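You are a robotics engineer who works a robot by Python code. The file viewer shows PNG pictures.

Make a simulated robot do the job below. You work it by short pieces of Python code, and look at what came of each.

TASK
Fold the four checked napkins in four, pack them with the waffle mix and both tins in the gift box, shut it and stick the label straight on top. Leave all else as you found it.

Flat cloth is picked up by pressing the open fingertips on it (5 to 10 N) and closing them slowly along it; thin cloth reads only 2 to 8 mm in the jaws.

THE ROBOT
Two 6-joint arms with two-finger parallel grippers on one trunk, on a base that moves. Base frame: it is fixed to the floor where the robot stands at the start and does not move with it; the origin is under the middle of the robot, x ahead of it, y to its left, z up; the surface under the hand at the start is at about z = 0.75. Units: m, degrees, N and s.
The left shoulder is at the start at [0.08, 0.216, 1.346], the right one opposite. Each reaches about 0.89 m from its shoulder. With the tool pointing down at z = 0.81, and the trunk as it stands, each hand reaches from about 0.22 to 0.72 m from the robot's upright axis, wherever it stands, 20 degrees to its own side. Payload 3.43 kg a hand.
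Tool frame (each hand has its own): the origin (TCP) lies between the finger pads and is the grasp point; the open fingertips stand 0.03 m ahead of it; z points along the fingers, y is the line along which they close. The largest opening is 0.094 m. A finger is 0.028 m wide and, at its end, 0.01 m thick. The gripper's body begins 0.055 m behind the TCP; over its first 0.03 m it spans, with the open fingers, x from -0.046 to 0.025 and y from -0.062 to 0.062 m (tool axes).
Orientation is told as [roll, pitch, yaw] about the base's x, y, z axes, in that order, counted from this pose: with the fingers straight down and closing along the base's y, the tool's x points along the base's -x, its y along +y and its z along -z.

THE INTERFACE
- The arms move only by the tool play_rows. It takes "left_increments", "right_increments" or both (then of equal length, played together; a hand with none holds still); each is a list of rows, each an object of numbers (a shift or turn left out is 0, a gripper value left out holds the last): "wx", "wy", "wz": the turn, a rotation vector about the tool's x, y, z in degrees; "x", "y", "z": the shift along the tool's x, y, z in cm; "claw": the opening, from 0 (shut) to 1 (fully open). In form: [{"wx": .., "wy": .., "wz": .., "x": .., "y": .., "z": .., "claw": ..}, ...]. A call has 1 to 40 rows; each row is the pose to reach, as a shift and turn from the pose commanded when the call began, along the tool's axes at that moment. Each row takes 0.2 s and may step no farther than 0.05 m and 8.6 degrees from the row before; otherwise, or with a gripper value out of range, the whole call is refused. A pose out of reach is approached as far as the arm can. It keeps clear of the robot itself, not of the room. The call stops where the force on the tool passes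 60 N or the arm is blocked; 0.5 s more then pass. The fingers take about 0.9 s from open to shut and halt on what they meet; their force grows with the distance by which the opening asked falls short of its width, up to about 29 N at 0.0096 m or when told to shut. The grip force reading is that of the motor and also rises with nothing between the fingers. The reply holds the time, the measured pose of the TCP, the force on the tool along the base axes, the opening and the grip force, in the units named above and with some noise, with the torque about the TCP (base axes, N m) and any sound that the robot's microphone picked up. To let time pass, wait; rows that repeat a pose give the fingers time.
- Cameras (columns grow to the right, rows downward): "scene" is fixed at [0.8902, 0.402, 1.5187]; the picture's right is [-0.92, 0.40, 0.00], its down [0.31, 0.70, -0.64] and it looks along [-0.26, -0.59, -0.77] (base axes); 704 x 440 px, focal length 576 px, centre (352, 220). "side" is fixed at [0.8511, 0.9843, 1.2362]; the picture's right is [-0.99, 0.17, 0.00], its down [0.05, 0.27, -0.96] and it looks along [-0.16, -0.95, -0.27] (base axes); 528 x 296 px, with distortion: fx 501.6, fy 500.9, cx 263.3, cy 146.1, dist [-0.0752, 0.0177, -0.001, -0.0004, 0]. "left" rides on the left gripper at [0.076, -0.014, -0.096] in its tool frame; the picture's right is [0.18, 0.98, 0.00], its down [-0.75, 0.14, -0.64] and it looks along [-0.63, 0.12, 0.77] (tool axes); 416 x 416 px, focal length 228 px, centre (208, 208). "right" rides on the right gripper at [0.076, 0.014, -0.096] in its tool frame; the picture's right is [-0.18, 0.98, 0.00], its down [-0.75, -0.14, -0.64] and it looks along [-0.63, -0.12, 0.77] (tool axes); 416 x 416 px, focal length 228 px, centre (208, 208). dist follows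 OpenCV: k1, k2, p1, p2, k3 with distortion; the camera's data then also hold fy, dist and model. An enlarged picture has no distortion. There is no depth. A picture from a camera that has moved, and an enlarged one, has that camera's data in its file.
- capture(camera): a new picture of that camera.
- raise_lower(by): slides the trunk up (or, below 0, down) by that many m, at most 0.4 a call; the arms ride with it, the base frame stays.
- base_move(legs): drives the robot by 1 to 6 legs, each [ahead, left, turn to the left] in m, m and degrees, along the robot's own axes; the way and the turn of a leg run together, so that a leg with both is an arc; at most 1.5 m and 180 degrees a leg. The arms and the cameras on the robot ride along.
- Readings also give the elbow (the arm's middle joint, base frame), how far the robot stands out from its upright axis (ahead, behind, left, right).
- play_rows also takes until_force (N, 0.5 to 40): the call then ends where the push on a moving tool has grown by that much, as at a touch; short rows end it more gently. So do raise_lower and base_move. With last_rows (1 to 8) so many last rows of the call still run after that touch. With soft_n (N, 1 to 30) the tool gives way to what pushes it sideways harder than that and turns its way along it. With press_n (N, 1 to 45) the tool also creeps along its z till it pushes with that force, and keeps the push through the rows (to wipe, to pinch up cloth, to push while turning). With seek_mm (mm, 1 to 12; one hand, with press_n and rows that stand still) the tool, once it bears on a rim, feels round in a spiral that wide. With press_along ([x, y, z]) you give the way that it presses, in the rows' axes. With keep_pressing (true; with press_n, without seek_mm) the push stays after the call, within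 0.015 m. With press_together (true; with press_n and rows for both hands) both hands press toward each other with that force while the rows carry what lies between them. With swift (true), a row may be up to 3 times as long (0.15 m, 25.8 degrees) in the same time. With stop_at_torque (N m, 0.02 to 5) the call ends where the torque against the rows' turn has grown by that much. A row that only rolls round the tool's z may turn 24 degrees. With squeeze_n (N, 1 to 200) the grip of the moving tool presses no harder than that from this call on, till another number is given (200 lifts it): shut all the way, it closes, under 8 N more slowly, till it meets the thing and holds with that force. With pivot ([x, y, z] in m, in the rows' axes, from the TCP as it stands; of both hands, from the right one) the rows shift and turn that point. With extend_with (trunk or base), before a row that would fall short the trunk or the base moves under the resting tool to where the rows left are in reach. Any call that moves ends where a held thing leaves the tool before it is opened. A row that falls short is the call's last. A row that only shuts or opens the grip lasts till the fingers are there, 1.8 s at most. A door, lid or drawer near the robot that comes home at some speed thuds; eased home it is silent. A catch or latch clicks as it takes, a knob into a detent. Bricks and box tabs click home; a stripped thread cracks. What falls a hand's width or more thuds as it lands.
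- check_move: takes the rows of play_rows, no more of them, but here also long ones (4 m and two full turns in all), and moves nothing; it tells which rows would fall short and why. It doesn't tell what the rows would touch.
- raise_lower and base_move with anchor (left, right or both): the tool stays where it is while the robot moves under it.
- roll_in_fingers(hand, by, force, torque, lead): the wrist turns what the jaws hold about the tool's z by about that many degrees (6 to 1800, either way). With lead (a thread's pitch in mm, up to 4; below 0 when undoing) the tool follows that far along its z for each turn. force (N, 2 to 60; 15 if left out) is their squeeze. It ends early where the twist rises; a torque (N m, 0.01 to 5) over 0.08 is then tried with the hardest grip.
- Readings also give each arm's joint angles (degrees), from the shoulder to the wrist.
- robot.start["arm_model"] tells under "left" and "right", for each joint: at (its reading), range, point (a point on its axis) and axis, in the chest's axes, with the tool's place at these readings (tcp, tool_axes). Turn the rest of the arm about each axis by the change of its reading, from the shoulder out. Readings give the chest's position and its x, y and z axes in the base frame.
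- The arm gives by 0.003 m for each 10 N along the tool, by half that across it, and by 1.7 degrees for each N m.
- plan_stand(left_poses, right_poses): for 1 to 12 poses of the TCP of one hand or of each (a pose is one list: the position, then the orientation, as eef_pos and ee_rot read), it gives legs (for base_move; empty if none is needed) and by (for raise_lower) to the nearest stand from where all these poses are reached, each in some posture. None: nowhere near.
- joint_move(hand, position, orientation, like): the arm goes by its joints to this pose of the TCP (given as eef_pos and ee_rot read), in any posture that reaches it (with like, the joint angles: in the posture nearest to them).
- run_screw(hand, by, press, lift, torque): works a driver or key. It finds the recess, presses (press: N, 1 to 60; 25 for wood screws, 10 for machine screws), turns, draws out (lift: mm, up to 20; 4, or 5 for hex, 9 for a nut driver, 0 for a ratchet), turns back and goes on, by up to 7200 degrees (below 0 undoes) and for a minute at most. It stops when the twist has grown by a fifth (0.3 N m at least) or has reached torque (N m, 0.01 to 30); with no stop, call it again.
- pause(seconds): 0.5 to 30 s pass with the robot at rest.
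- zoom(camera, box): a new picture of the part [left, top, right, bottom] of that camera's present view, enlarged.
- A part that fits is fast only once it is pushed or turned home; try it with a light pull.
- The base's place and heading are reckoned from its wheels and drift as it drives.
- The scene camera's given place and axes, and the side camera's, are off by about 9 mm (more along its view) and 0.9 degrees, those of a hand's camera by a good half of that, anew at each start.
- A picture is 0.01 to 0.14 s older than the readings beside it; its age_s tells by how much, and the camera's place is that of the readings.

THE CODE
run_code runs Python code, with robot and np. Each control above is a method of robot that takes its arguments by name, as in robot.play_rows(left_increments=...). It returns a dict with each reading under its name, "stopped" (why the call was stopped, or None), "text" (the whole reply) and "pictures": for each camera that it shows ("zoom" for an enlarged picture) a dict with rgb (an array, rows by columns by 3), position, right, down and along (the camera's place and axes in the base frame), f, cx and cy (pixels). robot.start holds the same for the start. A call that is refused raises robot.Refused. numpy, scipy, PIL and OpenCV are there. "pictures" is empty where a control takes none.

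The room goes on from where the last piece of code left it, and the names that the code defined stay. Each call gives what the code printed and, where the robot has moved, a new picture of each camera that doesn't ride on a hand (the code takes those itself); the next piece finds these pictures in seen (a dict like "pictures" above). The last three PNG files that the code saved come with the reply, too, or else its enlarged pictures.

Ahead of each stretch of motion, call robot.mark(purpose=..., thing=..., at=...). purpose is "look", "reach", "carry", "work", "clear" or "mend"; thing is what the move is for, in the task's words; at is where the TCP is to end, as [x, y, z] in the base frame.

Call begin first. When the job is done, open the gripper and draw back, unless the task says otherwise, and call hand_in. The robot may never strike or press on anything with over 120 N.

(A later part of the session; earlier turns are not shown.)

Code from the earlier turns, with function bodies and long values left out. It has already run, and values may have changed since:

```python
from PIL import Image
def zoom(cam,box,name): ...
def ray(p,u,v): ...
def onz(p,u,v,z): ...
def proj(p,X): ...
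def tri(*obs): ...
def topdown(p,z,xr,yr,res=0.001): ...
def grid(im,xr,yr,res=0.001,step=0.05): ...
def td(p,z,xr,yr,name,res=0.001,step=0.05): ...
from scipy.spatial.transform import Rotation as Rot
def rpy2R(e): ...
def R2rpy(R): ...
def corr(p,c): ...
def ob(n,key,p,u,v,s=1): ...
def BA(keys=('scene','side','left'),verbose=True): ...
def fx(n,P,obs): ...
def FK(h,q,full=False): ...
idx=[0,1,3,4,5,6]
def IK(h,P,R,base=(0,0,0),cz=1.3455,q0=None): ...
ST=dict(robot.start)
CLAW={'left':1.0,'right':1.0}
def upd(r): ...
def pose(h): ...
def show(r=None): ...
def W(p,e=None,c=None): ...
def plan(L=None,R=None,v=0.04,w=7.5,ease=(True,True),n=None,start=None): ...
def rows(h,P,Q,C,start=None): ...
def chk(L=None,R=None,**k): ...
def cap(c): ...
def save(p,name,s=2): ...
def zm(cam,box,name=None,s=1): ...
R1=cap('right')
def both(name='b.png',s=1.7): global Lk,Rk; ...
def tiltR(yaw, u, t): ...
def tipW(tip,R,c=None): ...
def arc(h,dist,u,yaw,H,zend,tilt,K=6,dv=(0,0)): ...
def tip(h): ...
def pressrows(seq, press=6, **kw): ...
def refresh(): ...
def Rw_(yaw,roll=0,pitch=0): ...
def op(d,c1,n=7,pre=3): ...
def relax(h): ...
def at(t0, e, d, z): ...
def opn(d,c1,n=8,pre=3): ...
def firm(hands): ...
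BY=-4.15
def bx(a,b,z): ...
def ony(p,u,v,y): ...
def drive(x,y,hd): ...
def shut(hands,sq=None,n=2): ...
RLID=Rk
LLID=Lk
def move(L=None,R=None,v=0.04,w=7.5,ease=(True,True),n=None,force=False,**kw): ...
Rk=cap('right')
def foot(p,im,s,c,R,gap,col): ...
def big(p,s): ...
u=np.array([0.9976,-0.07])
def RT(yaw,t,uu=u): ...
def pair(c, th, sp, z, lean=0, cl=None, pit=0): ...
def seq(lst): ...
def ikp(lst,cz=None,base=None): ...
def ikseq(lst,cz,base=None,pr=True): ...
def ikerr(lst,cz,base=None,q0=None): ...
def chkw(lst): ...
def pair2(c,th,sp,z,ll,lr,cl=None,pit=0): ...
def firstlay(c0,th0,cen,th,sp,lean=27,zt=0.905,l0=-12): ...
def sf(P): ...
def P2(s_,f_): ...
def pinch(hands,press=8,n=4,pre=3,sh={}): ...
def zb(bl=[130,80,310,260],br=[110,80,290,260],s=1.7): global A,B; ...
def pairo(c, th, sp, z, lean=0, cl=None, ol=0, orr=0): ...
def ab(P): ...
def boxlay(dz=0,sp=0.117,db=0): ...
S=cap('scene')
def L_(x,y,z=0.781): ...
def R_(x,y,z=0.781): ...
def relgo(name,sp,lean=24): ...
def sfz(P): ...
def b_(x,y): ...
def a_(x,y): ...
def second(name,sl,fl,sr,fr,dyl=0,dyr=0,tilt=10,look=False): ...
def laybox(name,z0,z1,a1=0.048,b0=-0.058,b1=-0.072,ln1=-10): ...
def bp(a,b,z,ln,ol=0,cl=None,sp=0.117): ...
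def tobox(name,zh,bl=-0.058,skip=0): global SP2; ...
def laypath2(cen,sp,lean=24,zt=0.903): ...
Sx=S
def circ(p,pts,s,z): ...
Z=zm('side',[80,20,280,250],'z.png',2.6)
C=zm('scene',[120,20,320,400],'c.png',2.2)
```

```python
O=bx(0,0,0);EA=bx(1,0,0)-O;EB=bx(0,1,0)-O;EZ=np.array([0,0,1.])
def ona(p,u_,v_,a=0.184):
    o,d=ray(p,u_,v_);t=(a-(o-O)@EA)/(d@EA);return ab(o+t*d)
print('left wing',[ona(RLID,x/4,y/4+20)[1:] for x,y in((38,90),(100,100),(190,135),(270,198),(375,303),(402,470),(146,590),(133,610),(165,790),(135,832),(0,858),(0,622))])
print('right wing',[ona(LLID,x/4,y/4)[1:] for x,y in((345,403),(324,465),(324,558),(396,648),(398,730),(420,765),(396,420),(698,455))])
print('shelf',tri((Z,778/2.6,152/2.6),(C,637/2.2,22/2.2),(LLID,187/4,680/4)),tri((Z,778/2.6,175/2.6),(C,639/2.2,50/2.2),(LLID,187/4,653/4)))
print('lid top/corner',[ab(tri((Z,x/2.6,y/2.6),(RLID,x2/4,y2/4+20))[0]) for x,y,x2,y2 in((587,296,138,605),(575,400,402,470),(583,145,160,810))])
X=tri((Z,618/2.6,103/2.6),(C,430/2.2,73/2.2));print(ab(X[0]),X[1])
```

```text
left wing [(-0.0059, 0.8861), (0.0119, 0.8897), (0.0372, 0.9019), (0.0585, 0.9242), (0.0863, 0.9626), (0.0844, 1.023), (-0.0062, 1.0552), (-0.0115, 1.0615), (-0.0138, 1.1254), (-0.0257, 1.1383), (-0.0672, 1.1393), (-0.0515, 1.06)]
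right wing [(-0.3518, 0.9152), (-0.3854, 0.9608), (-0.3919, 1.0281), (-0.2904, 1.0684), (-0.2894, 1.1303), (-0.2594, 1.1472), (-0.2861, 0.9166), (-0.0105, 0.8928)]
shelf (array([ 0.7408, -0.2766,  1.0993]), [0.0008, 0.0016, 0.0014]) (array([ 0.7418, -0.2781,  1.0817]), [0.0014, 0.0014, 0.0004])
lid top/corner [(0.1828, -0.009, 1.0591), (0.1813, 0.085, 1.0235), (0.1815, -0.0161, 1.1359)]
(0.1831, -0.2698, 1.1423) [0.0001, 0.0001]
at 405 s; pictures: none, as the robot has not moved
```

```python
def hor(sg,psi,dn):
    # sg=+1 left, -1 right; fingers point ahead, psi degrees inward, dn degrees down; camera on the outer side
    p_,d_=np.radians(psi),np.radians(dn);hdir=np.cos(p_)*EA-sg*np.sin(p_)*EB
    z=hdir*np.cos(d_)-EZ*np.sin(d_);x=np.sin(p_)*EA+sg*np.cos(p_)*EB
    return np.column_stack([x,np.cross(z,x),z])
BS2=(0.14,-0.03,-4.0);dB=np.array([0.2238-BS2[0],0.2595-BS2[1],0])
WM=np.array([0.509,-0.107])
Lw=[tipW([0.76,0.20,0.96],hor(1,8,55),0.2),tipW([0.84,0.40,0.98],hor(1,28,30),0.1),tipW(bx(0.14,0.16,0.98)+dB,hor(1,45,12),0.0)]
Rw=[tipW([0.66,-0.105,0.925],tiltR(62,u,-14),0.5),tipW([0.56,-0.108,0.895],tiltR(22,u,-8),0.75),tipW([*WM,0.845],Rw_(-5.5),0.8)]
chk(Lw,Rw)
robot.mark(purpose='reach',thing='waffle mix',at=[0.509,-0.107,0.83])
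move(Lw,Rw,v=0.045,w=8)
both()
```

```text
16 rows: left hand would fall short: row 15, 16 (row 15: joint 6 at its end (1 is at the shoulder); short by 0.007 m and 1.0 degrees; another posture of the arm reaches the last pose; with extend_with the robot looks for a place from which the rows are in reach)
Traceback (most recent call last):
  File "code157", line 12, in <module>
    move(Lw,Rw,v=0.045,w=8)
    ~~~~^^^^^^^^^^^^^^^^^^^
  File "code58", line 6, in move
    if 'every row is in reach' not in t: raise RuntimeError('NOT MOVED: '+t)
                                         ^^^^^^^^^^^^^^^^^^^^^^^^^^^^^^^^^^^
RuntimeError: NOT MOVED: left hand would fall short: row 14, 15 (row 14: joint 6 at its end (1 is at the shoulder); short by 0.006 m and 1.0 degrees; another posture of the arm reaches the last pose; with extend_with the robot looks for a place from which the rows are in reach)
at 405 s; pictures: scene, side
```

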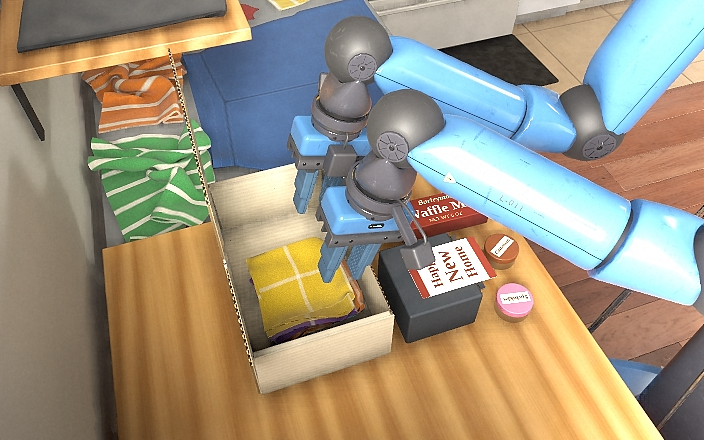

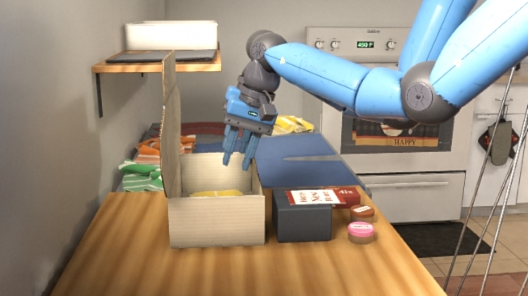

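```python
def hor(sg,psi,dn,ro=0):
    # ro: 0 camera on the outer side, 90 camera below, 180 camera on the inner side, -90 above
    p_,d_=np.radians(psi),np.radians(dn);hdir=np.cos(p_)*EA-sg*np.sin(p_)*EB
    z=hdir*np.cos(d_)-EZ*np.sin(d_);xo=np.sin(p_)*EA+sg*np.cos(p_)*EB;xd=-hdir*np.sin(d_)-EZ*np.cos(d_)
    x=np.cos(np.radians(ro))*xo+np.sin(np.radians(ro))*xd
    return np.column_stack([x,np.cross(z,x),z])
BC=-0.151
def wp(sg,a,o,z): return bx(a,BC+sg*(0.138+o),z)   # o: distance outward from the wing's crease
for ro in(30,60,90,135,180):
    lst=[[tipW(wp(sg,a,o,z),hor(sg,ps,dn,ro)) for sg in(1,-1)] for a,o,z,ps,dn in((0.20,0.08,0.975,45,8),(0.13,0.06,0.98,45,12),(0.11,-0.04,0.98,50,20),(0.09,0.01,0.93,60,35))]
    q0={'left':[0,20,0,90,0,-40,0],'right':[0,20,0,90,0,-40,0]}
    print(ro)
    q=dict(q0)
    for a in lst:
        row=[]
        for h,w in zip(('left','right'),a):
            q[h],e=IK(h,w[0],w[1],BS2,1.386,q[h]);row.append(([int(x) for x in q[h][idx]],e))
        print('  ',row)
```

```text
30
   [([18, 31, 49, -94, 62, 23], 0.0), ([18, 31, 49, -94, 62, 23], 0.0)]
   [([18, 16, 77, -104, 64, 39], 0.0), ([19, 16, 77, -104, 65, 39], 0.0)]
   [([6, 12, 87, -118, 63, 53], 0.0), ([7, 12, 87, -118, 63, 52], 0.0)]
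   [([11, 18, 80, -127, 80, 47], 0.0), ([12, 18, 80, -127, 80, 47], 0.0)]
60
   [([18, 31, 49, 85, -62, -126], 0.0), ([18, 31, 49, 85, -62, -126], 0.0)]
   [([18, 16, 77, 75, -64, -110], 0.0), ([19, 16, 77, 75, -65, -110], 0.0)]
   [([6, 12, 87, 61, -63, -96], 0.0), ([7, 12, 87, 61, -63, -97], 0.0)]
   [([11, 18, 80, 52, -80, -102], 0.0), ([12, 18, 80, 52, -80, -102], 0.0)]
90
   [([18, 31, 49, 85, -62, -96], 0.0), ([18, 31, 49, 85, -62, -96], 0.0)]
   [([18, 16, 77, 75, -64, -80], 0.0), ([19, 16, 77, 75, -65, -80], 0.0)]
   [([6, 12, 87, 61, -63, -66], 0.0), ([7, 12, 87, 61, -63, -67], 0.0)]
   [([11, 18, 80, 52, -80, -72], 0.0), ([12, 18, 80, 52, -80, -72], 0.0)]
135
   [([18, 31, 49, 85, -62, -51], 0.0), ([18, 31, 49, 85, -62, -51], 0.0)]
   [([18, 16, 77, 75, -64, -35], 0.0), ([19, 16, 77, 75, -65, -35], 0.0)]
   [([6, 12, 87, 61, -63, -21], 0.0), ([7, 12, 87, 61, -63, -22], 0.0)]
   [([11, 18, 80, 52, -80, -27], 0.0), ([12, 18, 80, 52, -80, -27], 0.0)]
180
   [([18, 31, 49, 85, -62, -6], 0.0), ([18, 31, 49, 85, -62, -6], 0.0)]
   [([18, 16, 77, 75, -64, 9], 0.0), ([19, 16, 77, 75, -65, 9], 0.0)]
   [([6, 12, 87, 61, -63, 23], 0.0), ([7, 12, 87, 61, -63, 22], 0.0)]
   [([11, 18, 80, 52, -80, 17], 0.0), ([12, 18, 80, 52, -80, 17], 0.0)]
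at 405 s; pictures: none, as the robot has not moved
```

```python
Lw=[tipW([0.76,0.20,0.965],hor(1,8,58,35),0.2),tipW([0.84,0.40,0.995],hor(1,28,32,65),0.1),tipW(bx(0.14,0.16,0.995)+dB,hor(1,45,14,90),0.0)]
robot.mark(purpose='reach',thing='waffle mix',at=[0.509,-0.107,0.83])
move(Lw,Rw,v=0.045,w=8)
both()
```

```text
t 408.4 stopped: None base [0.2238, 0.2595, -3.7] chest 1.3855
  left [0.9098, 0.5403, 1.0011] [1.0, -76.3, -50.5] F [-2.9, -2.7, 0.7] open 0.0 gf 23.4
  right [0.5091, -0.1077, 0.874] [-0.2, 0.0, -5.3] F [0.2, 0.5, 0.8] open 0.0758 gf 0.0
  > left joints allow a turn about the tool's z of: [80.0, -250.0]
  > right joints allow a turn about the tool's z of: [200.0, -140.0]
at 408 s; pictures: scene, side, b.png
```

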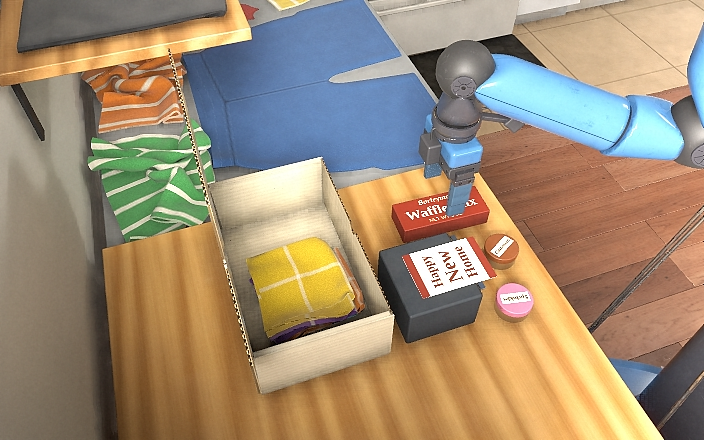

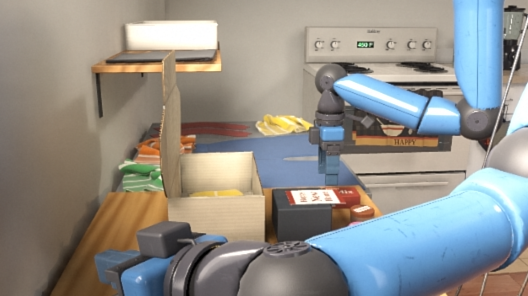

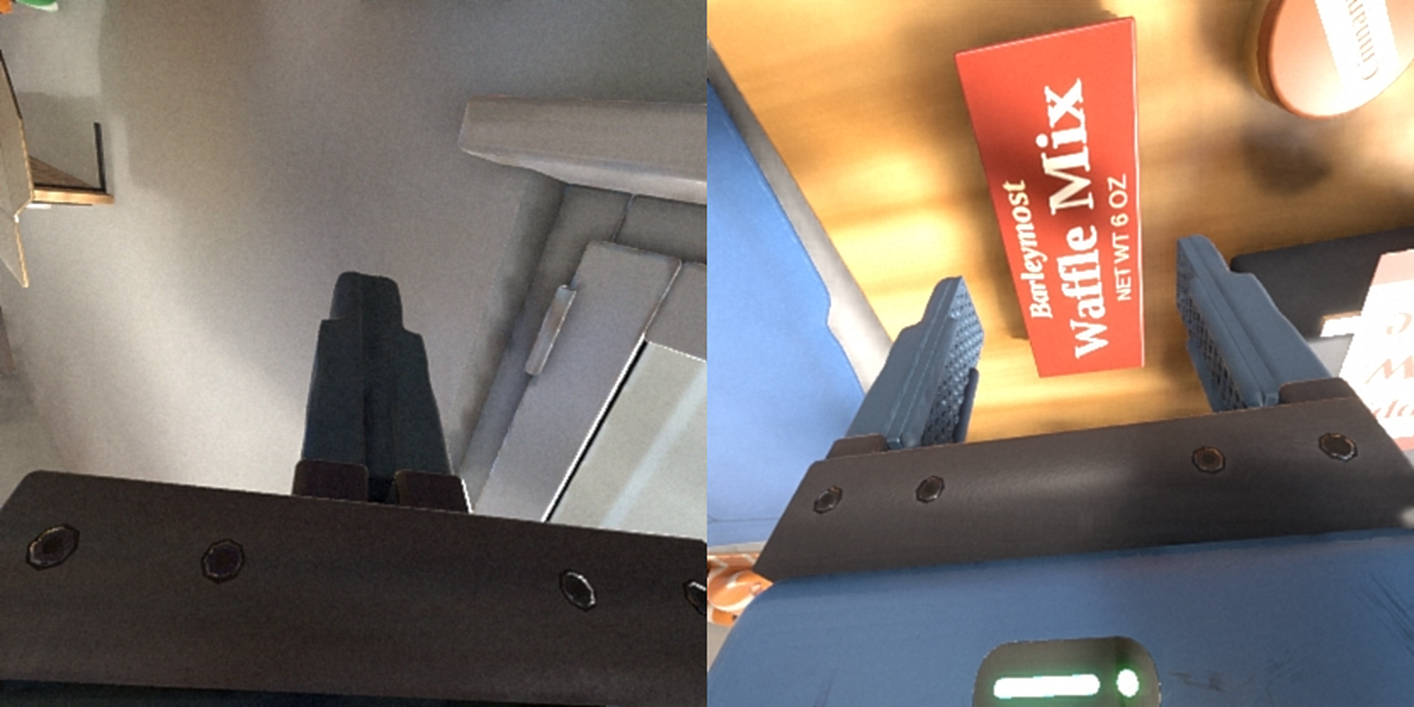

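```python
C=zm('scene',[380,170,500,245],'c.png',1.6)
for z in(0.808,0.812):
    P=np.array([R_(*p,z) for p in((1134,17),(955,54),(1038,377),(1145,366))]);print(z,P.tolist(),P.mean(0),np.linalg.norm(P[0]-P[1]),np.linalg.norm(P[2]-P[3]),np.linalg.norm(P[0]-P[3]),np.degrees(np.arctan2(*((P[3]+P[2]-P[0]-P[1])[::-1]))))
```

```text
0.808 [[0.4399, -0.0687], [0.4328, -0.1264], [0.5784, -0.1459], [0.5868, -0.0862]] [ 0.5095 -0.1068] 0.058135187279306166 0.060288058519079875 0.1479387035227766 -7.2093811294527805
0.812 [[0.4398, -0.0692], [0.4329, -0.1256], [0.5749, -0.1445], [0.5831, -0.0864]] [ 0.5077 -0.1064] 0.056820506861519626 0.05867580421263946 0.1443285488044551 -7.21150980413749
at 408 s; pictures: c.png
```

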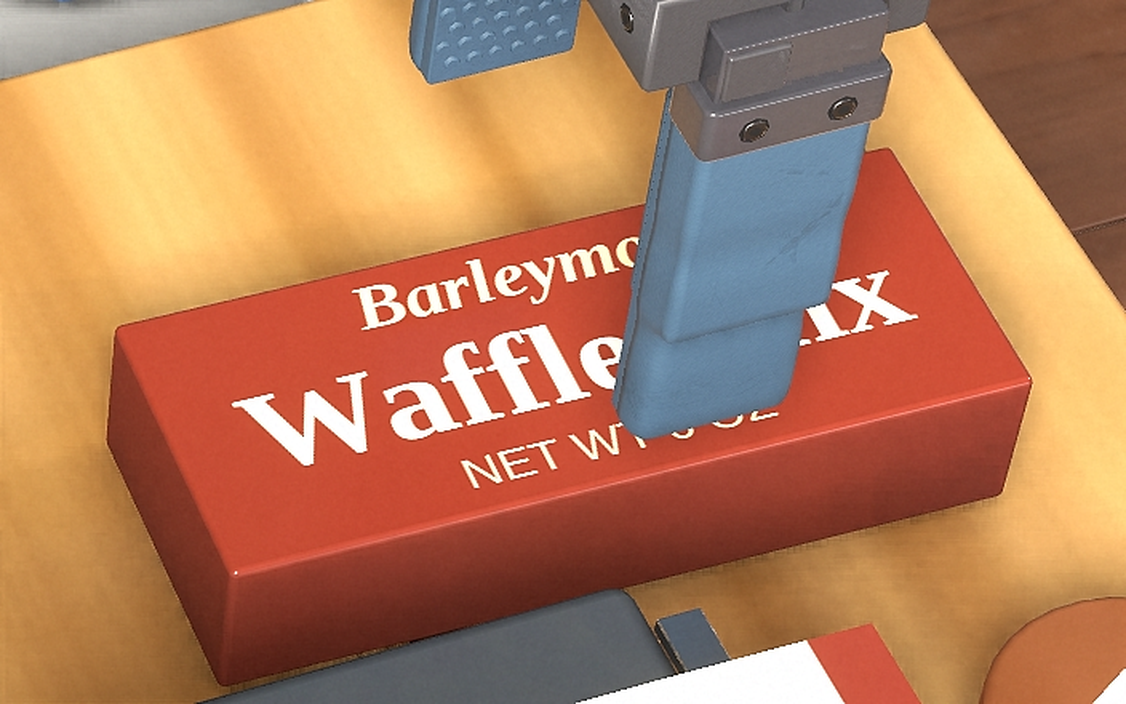

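```python
P=[]
for (x,y),(x2,y2) in zip(((1134,17),(955,54),(1038,377),(1145,366)),((1032,378),(891,148),(117,327),(236,573))):
    X=tri((Rk,(x-707)/1.7,y/1.7),(C,x2/1.6,y2/1.6));P.append(X[0]);print(X)
print(np.mean(P,0))
for top,bot in(((1032,378),(1002,494)),((236,573),(222,687))):
    b0=onz(C,bot[0]/1.6,bot[1]/1.6,0.78);print(b0,[ (z,np.round(np.array(proj(C,[b0[0],b0[1],z]))*1.6)) for z in(0.808,0.812,0.816)])
```

```text
(array([ 0.4395, -0.0689,  0.8116]), [0.0005, 0.0005])
(array([ 0.4329, -0.1256,  0.8123]), [0.0001, 0.0001])
(array([ 0.5783, -0.1458,  0.8081]), [0.0001, 0.0001])
(array([ 0.5852, -0.0862,  0.8097]), [0.0001, 0.0001])
[ 0.509  -0.1066  0.8104]
[ 0.4386 -0.0687  0.78  ] [(0.808, array([1030.,  391.])), (0.812, array([1035.,  376.])), (0.816, array([1039.,  360.]))]
[ 0.586  -0.0851  0.78  ] [(0.808, array([233., 585.])), (0.812, array([235., 570.])), (0.816, array([236., 555.]))]
at 408 s; pictures: none, as the robot has not moved
```

```python
WM=np.array([0.509,-0.1066]);RW=Rw_(-7.2)
robot.mark(purpose='reach',thing='waffle mix',at=[0.509,-0.1066,0.829])
move(R=[tipW([*WM,0.799],RW,0.76)],v=0.022,quiet=True)
r=upd(robot.play_rows(right_increments=[dict(claw=0.0)],squeeze_n=7));CLAW['right']=0.0;show(r)
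def RB(roll=0,pitch=0,yaw=0): return Rot.from_euler('z',BY,degrees=True).as_matrix()@Rot.from_euler('x',roll,degrees=True).as_matrix()@Rot.from_euler('y',pitch,degrees=True).as_matrix()@rpy2R([0,0,yaw])
print(RB(-3)[:,2],RB(0,-8)[:,2])
v=[tipW([*WM,0.83],RW),tipW([0.53,-0.116,0.895],RB(0,-6,-2)),tipW([0.62,-0.14,0.922],RB(0,-9)),tipW(bx(0.09,-0.238,0.92),RB(-1,-6)),tipW(bx(0.097,-0.238,0.875),RB(-3,-1))]
chk(None,v)
```

```text
t 411.0 stopped: None base [0.2238, 0.2595, -3.7] chest 1.3855
  left [0.9099, 0.5404, 1.0011] [1.1, -76.3, -50.5] F [-3.4, -2.5, 0.8] open 0.0 gf 22.8
  right [0.5096, -0.107, 0.8293] [-0.2, 0.1, -7.3] F [-1.7, 0.9, 2.9] open 0.0598 gf 5.5
  > right joints allow a turn about the tool's z of: [190.0, -140.0]
[-0.0038 -0.0522 -0.9986] [ 0.1388 -0.0101 -0.9903]
12 rows: every row is in reach
at 411 s; pictures: scene, side
```

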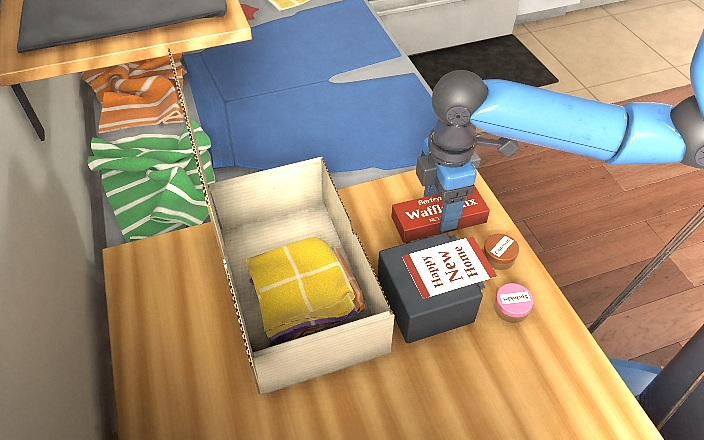

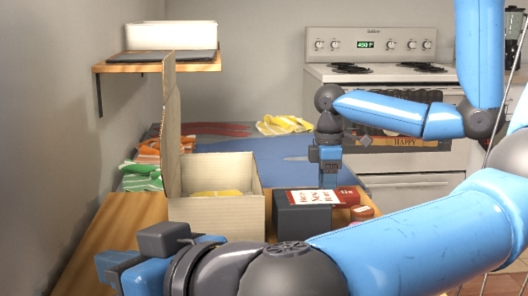

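```python
v=[tipW([*WM,0.83],RW),tipW([0.525,-0.114,0.897],RB(0,-6,-2)),tipW([0.61,-0.14,0.928],RB(0,-10)),tipW(bx(0.092,-0.238,0.922),RB(-1,-7)),tipW(bx(0.097,-0.238,0.872),RB(-3,-1))]
robot.mark(purpose='carry',thing='waffle mix',at=[float(x) for x in bx(0.097,-0.237,0.834)])
move(R=v,v=[0.022,0.035,0.04,0.04,0.03],w=7)
both()
C=zm('scene',[200,140,400,340],'c.png',1.6)
```

```text
t 414.1 stopped: None base [0.2238, 0.2595, -3.7] chest 1.3855
  left [0.9102, 0.5402, 1.0009] [1.1, -76.3, -50.5] F [-3.3, -2.0, 0.3] open 0.0 gf 22.7
  right [0.7717, -0.1628, 0.903] [-2.9, -1.3, -4.0] F [-0.3, -0.7, 0.0] open 0.0595 gf 4.8
  > right joints allow a turn about the tool's z of: [190.0, -150.0]
at 414 s; pictures: scene, side, b.png, c.png
```

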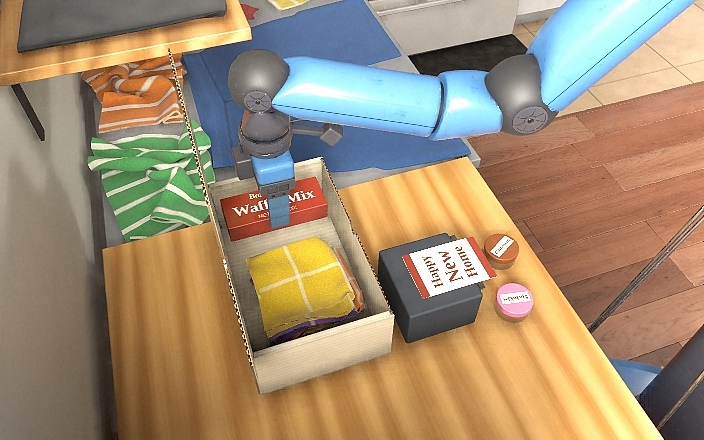

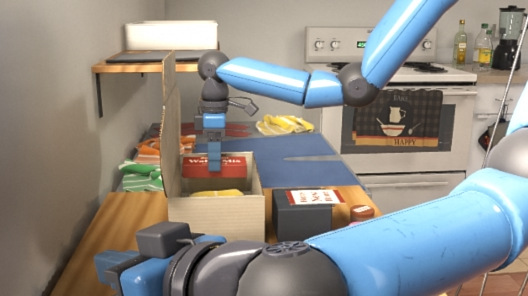

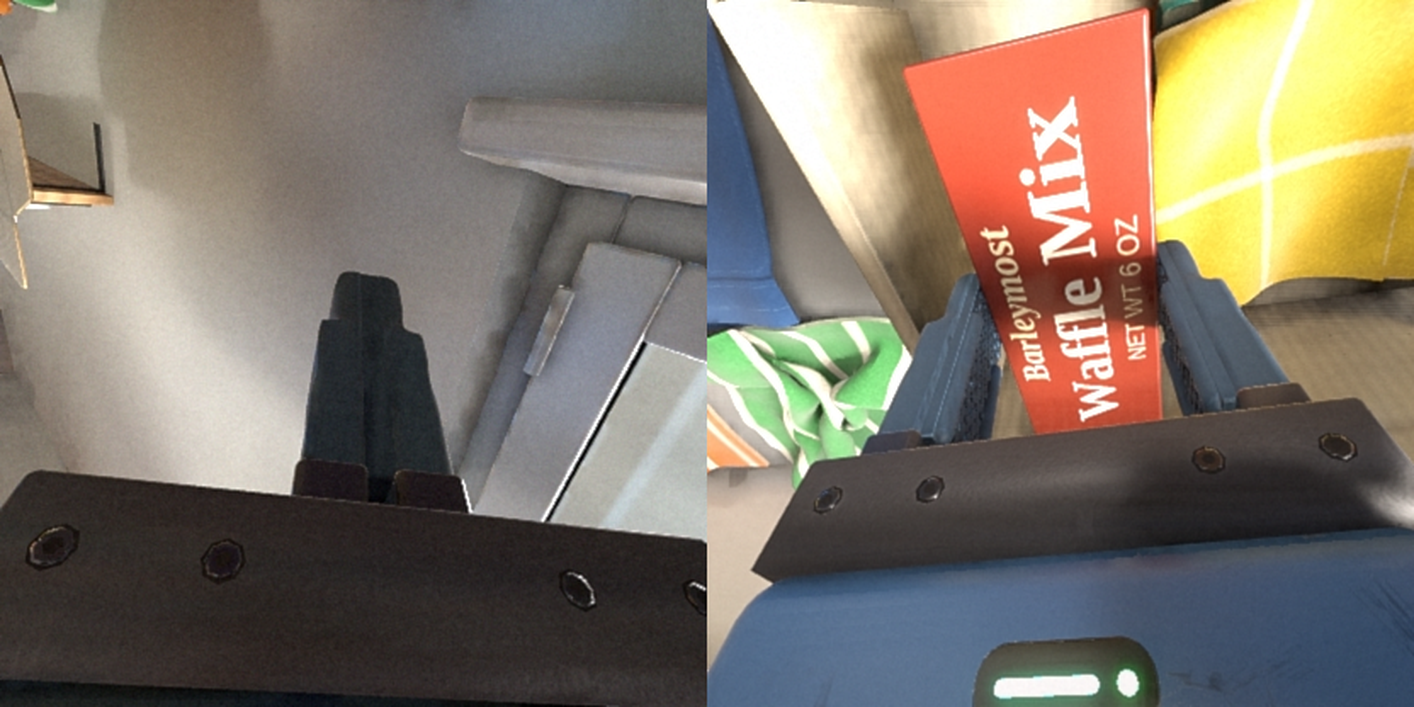

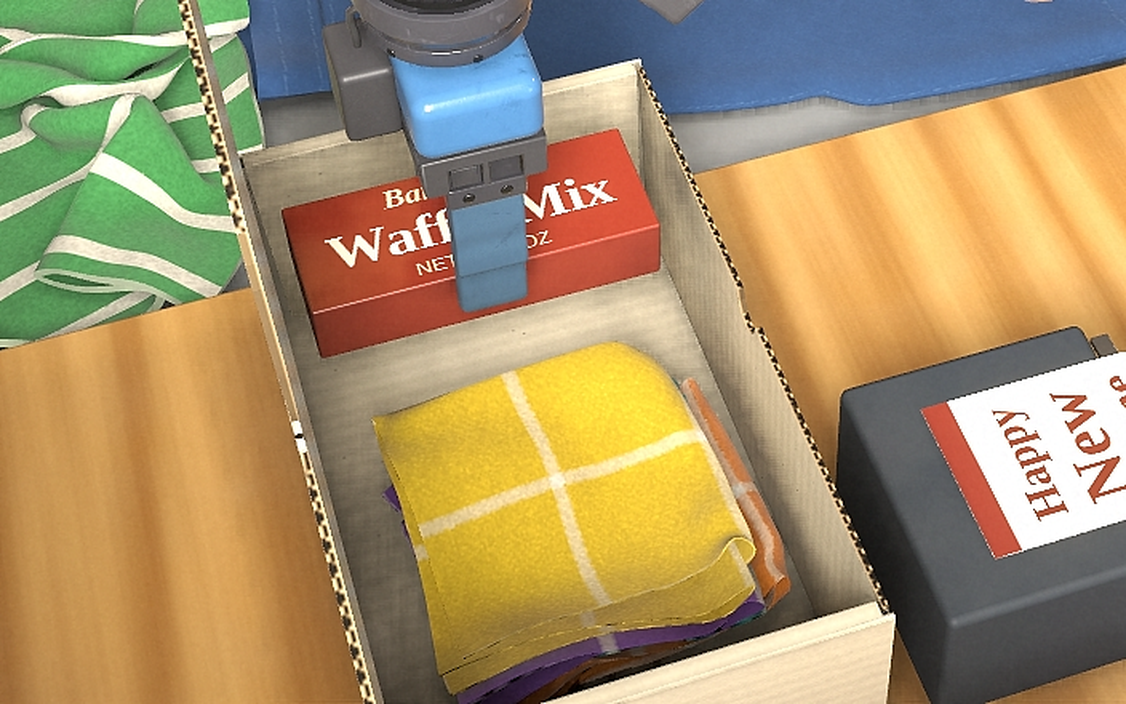

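```python
B=zm('right',[0,0,220,220],'a.png',2.2)
for x,y in((712,5),(800,165),(895,325),(850,215),(915,330)): print(ab(onz(Rk,(x-707)/1.7,y/1.7,0.885)))
for x,y in((243,157),(640,66),(637,60)): print('C',ab(onz(C,x/1.6,y/1.6,0.885)))
print('carton',[ab(onz(C,x/1.6,y/1.6,0.884)) for x,y in((282,210),(617,129),(660,224),(313,313))],ab(tip('right')))
```

```text
(0.0048, -0.3015, 0.885)
(0.0376, -0.3029, 0.885)
(0.0932, -0.3026, 0.885)
(0.0528, -0.2967, 0.885)
(0.0966, -0.2962, 0.885)
C (0.1801, -0.3016, 0.885)
C (0.001, -0.2989, 0.885)
C (0.0011, -0.3031, 0.885)
carton [(0.1701, -0.2662, 0.884), (0.0222, -0.2651, 0.884), (0.0214, -0.2054, 0.884), (0.169, -0.2058, 0.884)] (0.0971, -0.2378, 0.873)
at 414 s; pictures: a.png
```

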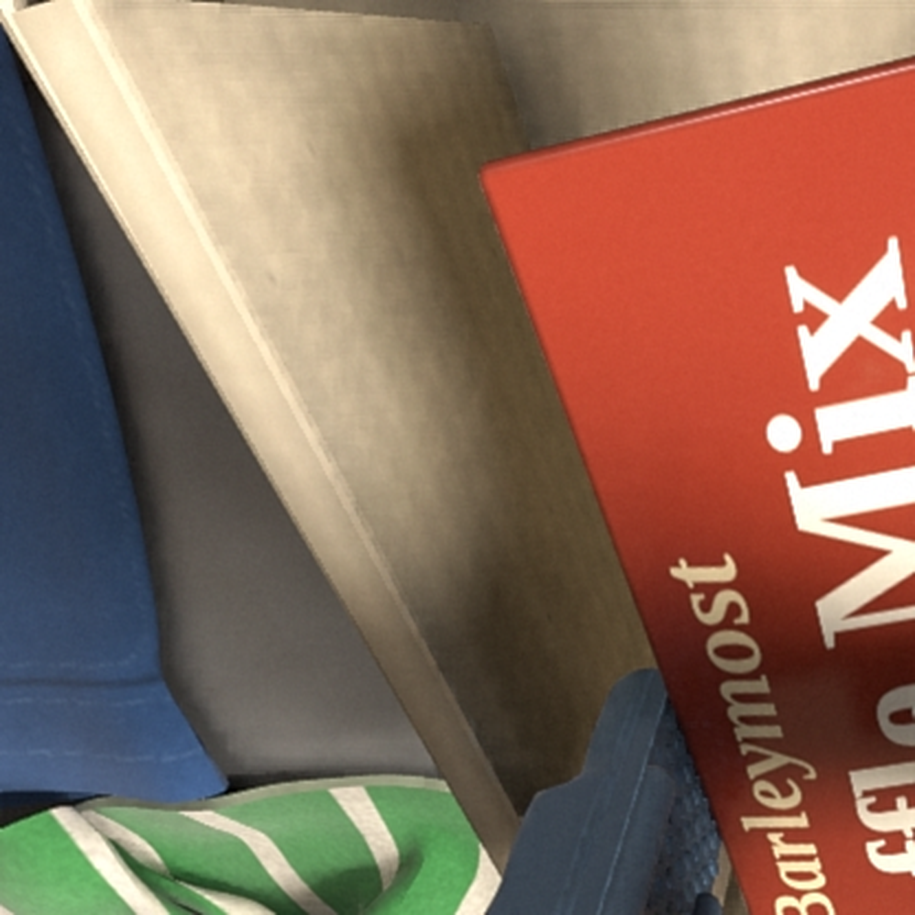

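```python
print([ab(onz(B,x/2.2,y/2.2,0.885)) for x,y in((105,12),(330,460),(520,825))])
move(R=[tipW(bx(0.098,-0.2385,0.8045),RB(-2.5,0))],v=0.022,quiet=True)
robot.mark(purpose='clear',thing='waffle mix',at=[float(x) for x in bx(0.09,-0.23,0.94)])
r=upd(robot.play_rows(right_increments=[dict(claw=0.0665/0.094)],squeeze_n=200));CLAW['right']=0.0665/0.094;show(r)
C=zm('scene',[200,140,400,340],'c.png',1.6)
```

```text
[(0.0064, -0.2932, 0.885), (0.0452, -0.2948, 0.885), (0.1, -0.296, 0.885)]
t 416.5 stopped: None base [0.2238, 0.2595, -3.7] chest 1.3855
  left [0.9101, 0.5404, 1.0009] [1.1, -76.3, -50.5] F [-3.3, -2.0, 0.3] open 0.0 gf 22.5
  right [0.7727, -0.1639, 0.8342] [-2.4, 0.2, -4.0] F [0.6, -0.6, -0.1] open 0.0667 gf 0.1
  > right joints allow a turn about the tool's z of: [190.0, -150.0]
at 417 s; pictures: scene, side, c.png
```

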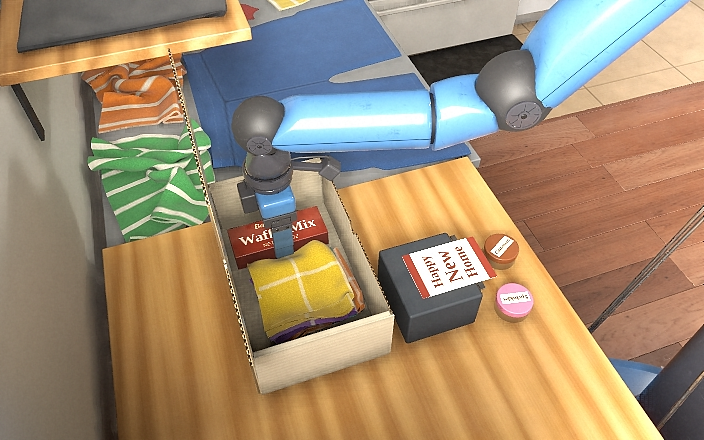

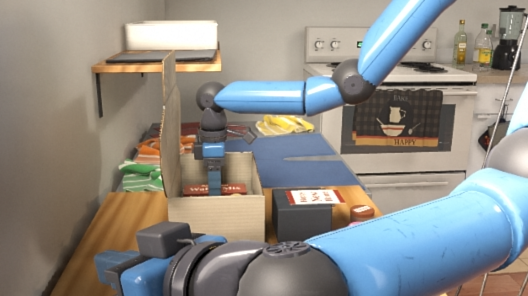

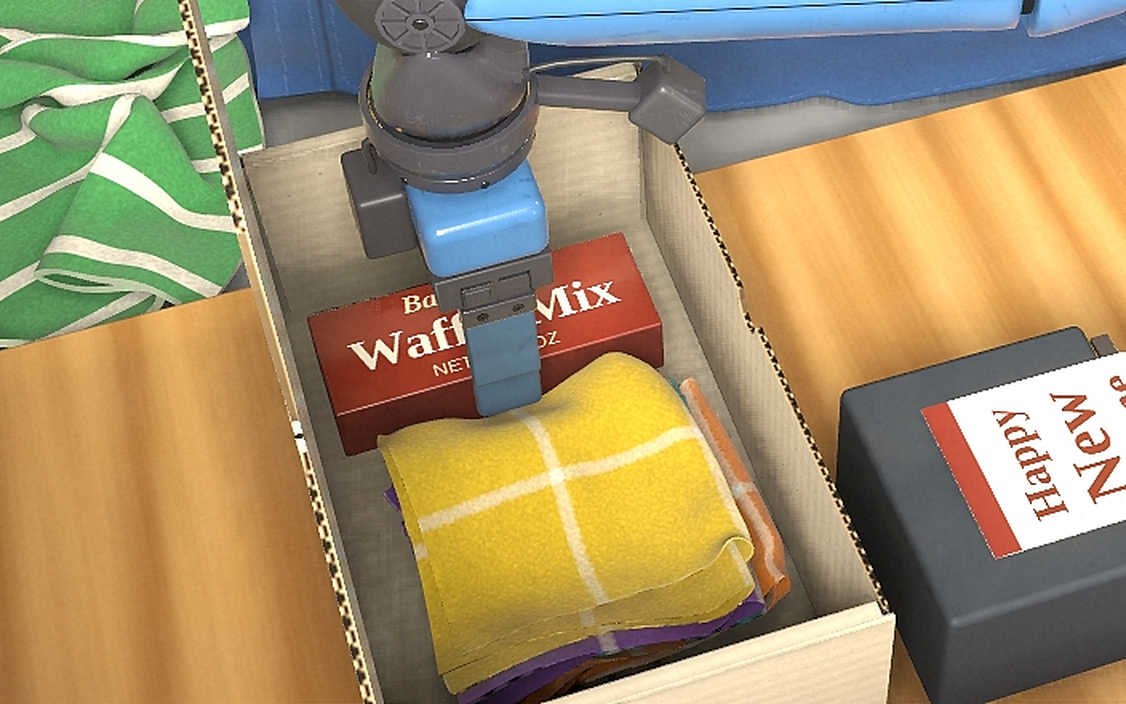

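```python
T1=np.array([0.461,0.001]);ct=0.074/0.094
v=[tipW(bx(0.098,-0.237,0.85),RB(-2.5,0)),tipW(bx(0.08,-0.228,0.905),RB(-1,-5)),tipW([0.60,-0.115,0.905],RB(0,-6),ct),tipW([0.49,-0.045,0.855],RB(0,0),ct),tipW([*T1,0.825],RB(),ct)]
robot.mark(purpose='reach',thing='cinnamon tin',at=[0.461,0.001,0.82])
move(R=v,v=[0.03,0.035,0.045,0.04,0.03],w=7)
both()
C=zm('scene',[200,140,400,340],'c.png',1.6)
```

```text
t 420.0 stopped: None base [0.2238, 0.2595, -3.7] chest 1.3855
  left [0.9101, 0.5404, 1.0009] [1.0, -76.3, -50.5] F [-3.3, -2.5, 0.1] open 0.0 gf 22.7
  right [0.4613, 0.0022, 0.8541] [-0.1, -0.1, -4.3] F [-0.1, 0.7, 0.9] open 0.0742 gf 0.0
  > right joints allow a turn about the tool's z of: [180.0, -160.0]
at 420 s; pictures: scene, side, b.png, c.png
```

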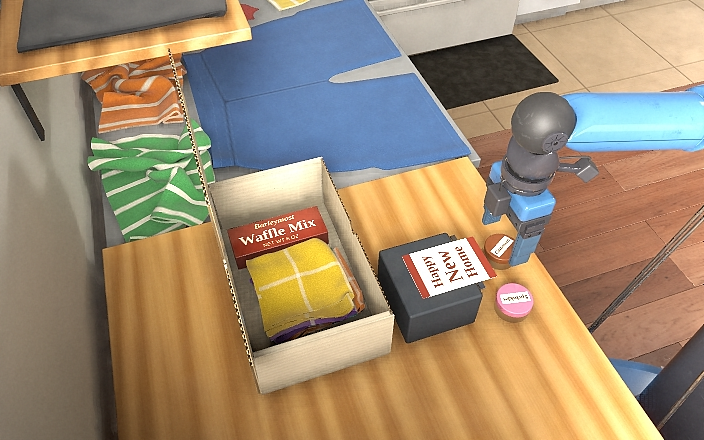

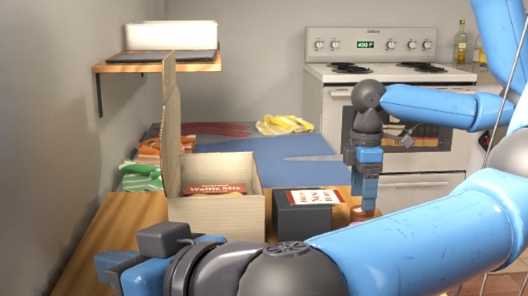

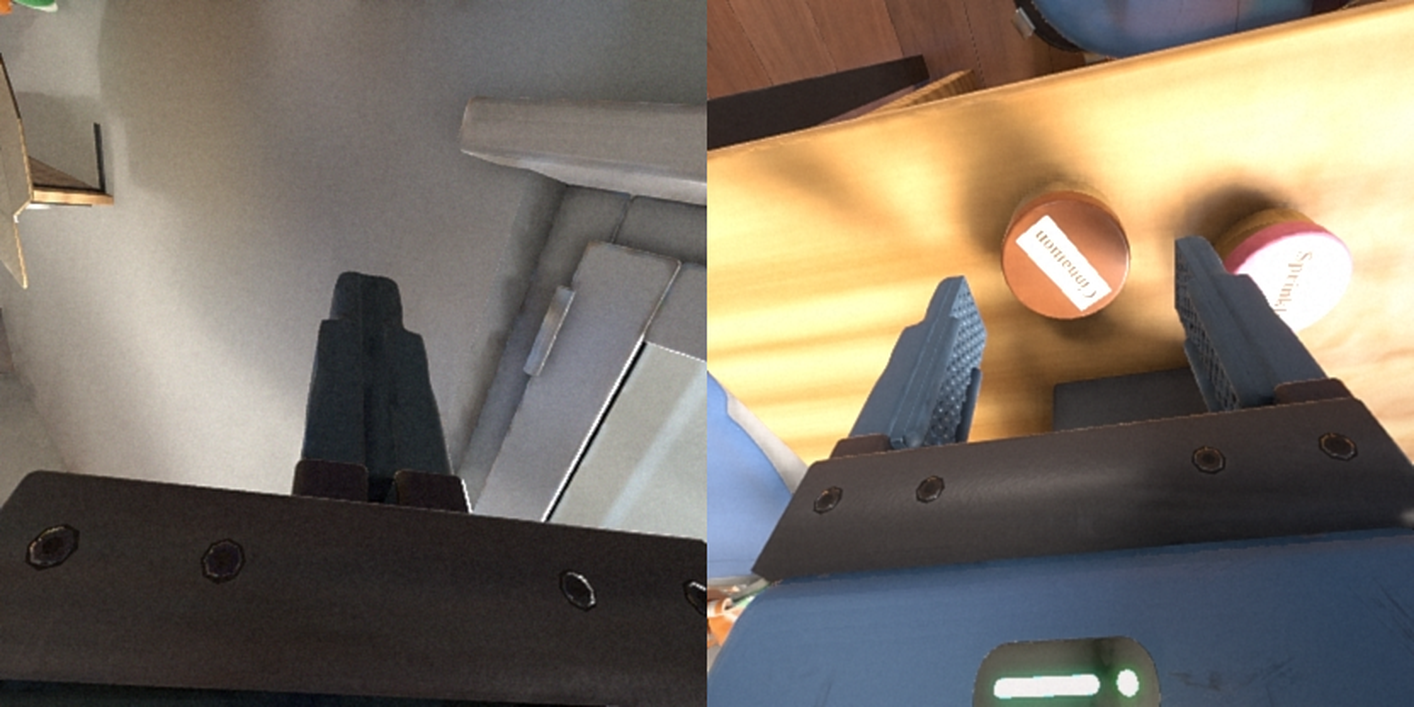

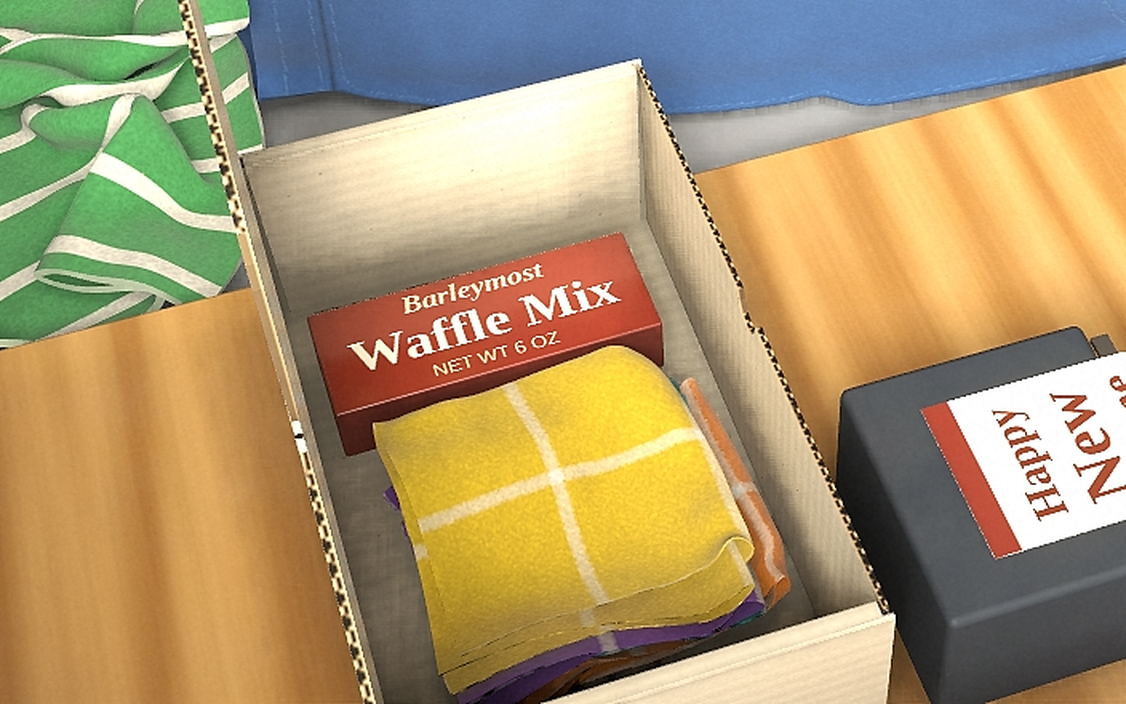

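```python
cc=circ(Rk,[(1004-707,255),(1062-707,192),(1130-707,252),(1070-707,319),(1020-707,300)],1.7,0.808);print(cc,R_(1064,263,0.808),'spr',R_(1297,272,0.808))
T1=cc[0]
move(R=[tipW([*T1,0.789],RB(),ct)],v=0.02,quiet=True)
r=upd(robot.play_rows(right_increments=[dict(claw=0.0)],squeeze_n=10));CLAW['right']=0.0;show(r)
v=[tipW([T1[0]+0.002,T1[1]-0.004,0.815],RB()),tipW([0.495,-0.065,0.865],RB(0,-2)),tipW([0.60,-0.13,0.912],RB(0,-7)),tipW(bx(0.06,-0.236,0.908),RB(0,-5)),tipW(bx(0.074,-0.238,0.86),RB()),tipW(bx(0.074,-0.238,0.8235),RB())]
if ST['right_opening']>0.045:
    robot.mark(purpose='carry',thing='cinnamon tin',at=[float(x) for x in v[-1][0]])
    move(R=v,v=[0.025,0.035,0.04,0.04,0.03,0.02],w=7)
both()
C=zm('scene',[200,140,400,340],'c.png',1.6)
```

```text
(array([0.4573, 0.0013]), np.float64(0.0519)) [0.4569 0.0002] spr [0.4852 0.0895]
t 423.2 stopped: None base [0.2238, 0.2595, -3.7] chest 1.3855
  left [0.9099, 0.5405, 1.001] [1.1, -76.3, -50.5] F [-3.4, -2.5, 0.1] open 0.0 gf 22.6
  right [0.4577, 0.0019, 0.8194] [-0.1, 0.0, -4.4] F [-1.1, -0.6, 1.1] open 0.0526 gf 7.9
  > right joints allow a turn about the tool's z of: [180.0, -160.0]
t 426.7 stopped: None base [0.2238, 0.2595, -3.7] chest 1.3856
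  left [0.9099, 0.5405, 1.001] [1.1, -76.3, -50.5] F [-3.0, -3.7, 0.5] open 0.0 gf 23.1
  right [0.7499, -0.162, 0.8541] [-0.1, -0.1, -3.7] F [-0.2, -0.4, 3.2] open 0.0526 gf 7.7
  > right joints allow a turn about the tool's z of: [190.0, -150.0]
at 427 s; pictures: scene, side, b.png, c.png
```

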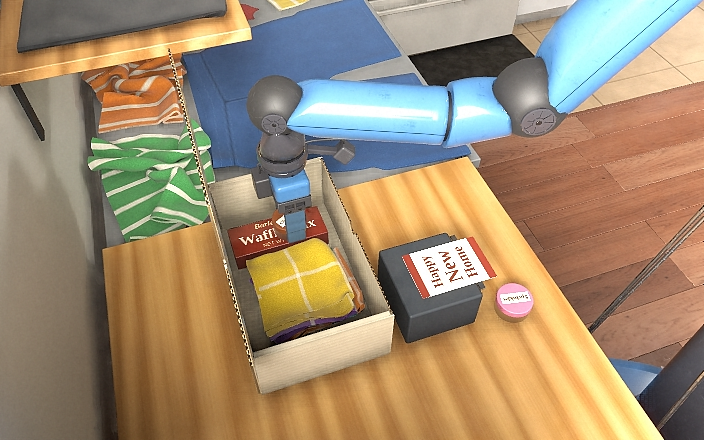

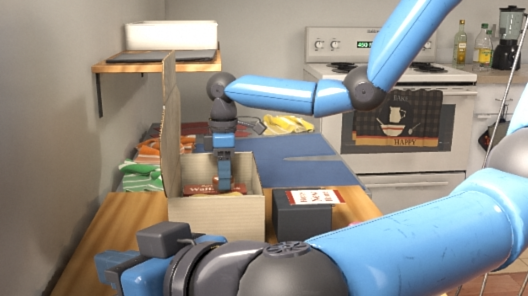

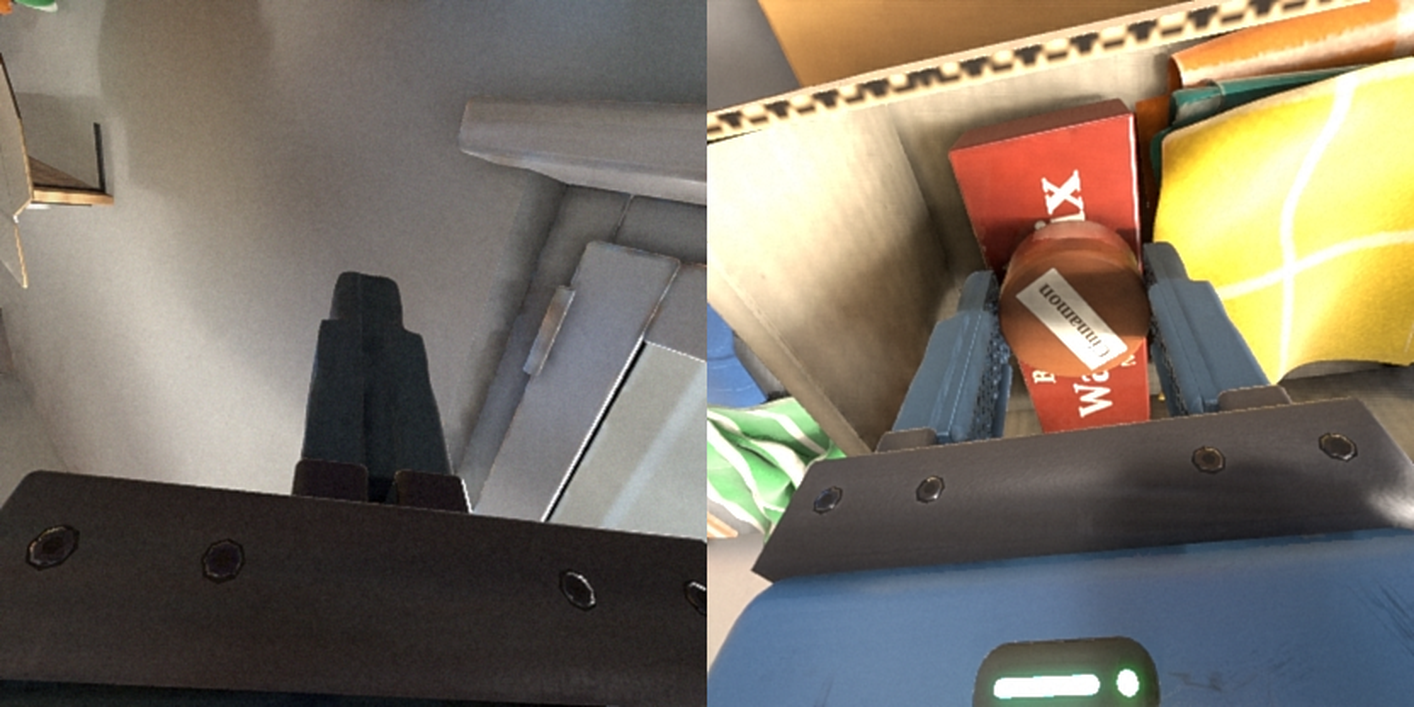

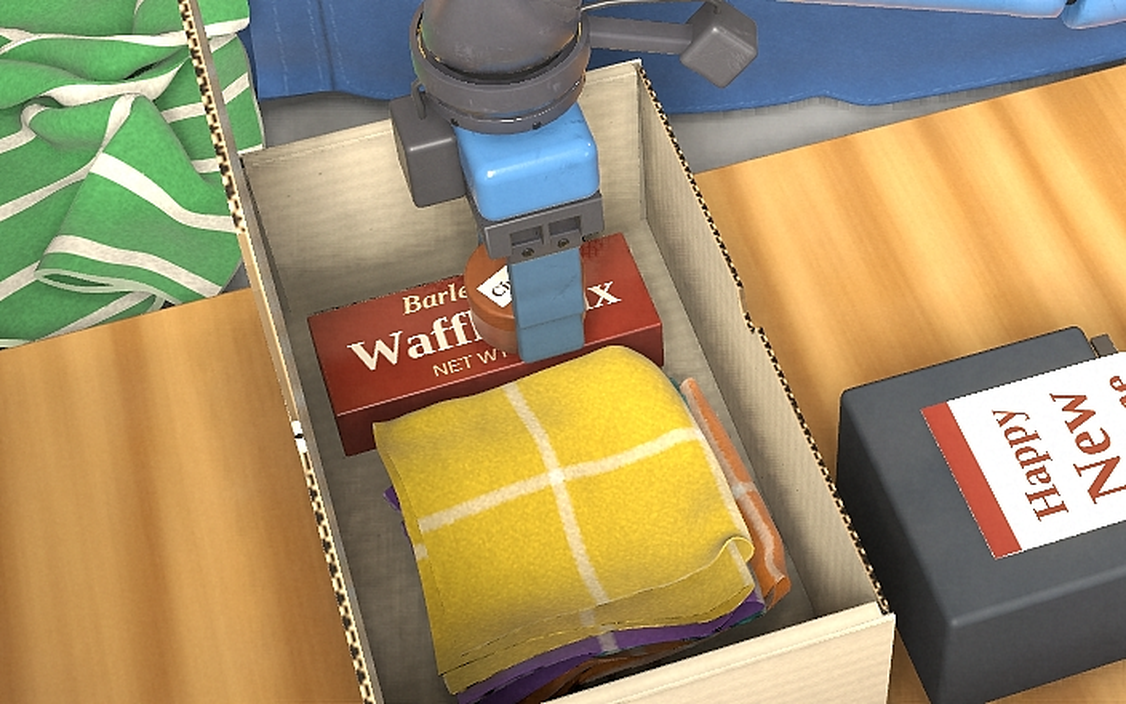

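```python
robot.mark(purpose='clear',thing='cinnamon tin',at=[float(x) for x in bx(0.06,-0.23,0.935)])
T2=np.array([0.494,0.089]);RP=RB(0,-20)
v=[tipW(bx(0.074,-0.238,0.855),RB(),0.68),tipW(bx(0.055,-0.222,0.905),RB(0,-6),0.72),tipW([0.60,-0.03,0.905],RB(0,-12),ct),tipW([0.505,0.072,0.875],RB(0,-17),ct),tipW([T2[0]-0.012,T2[1],0.825],RP,ct)]
chk(None,v+[tipW([*T2,0.79],RP)])
```

```text
16 rows: every row is in reach
at 427 s; pictures: scene, side
```

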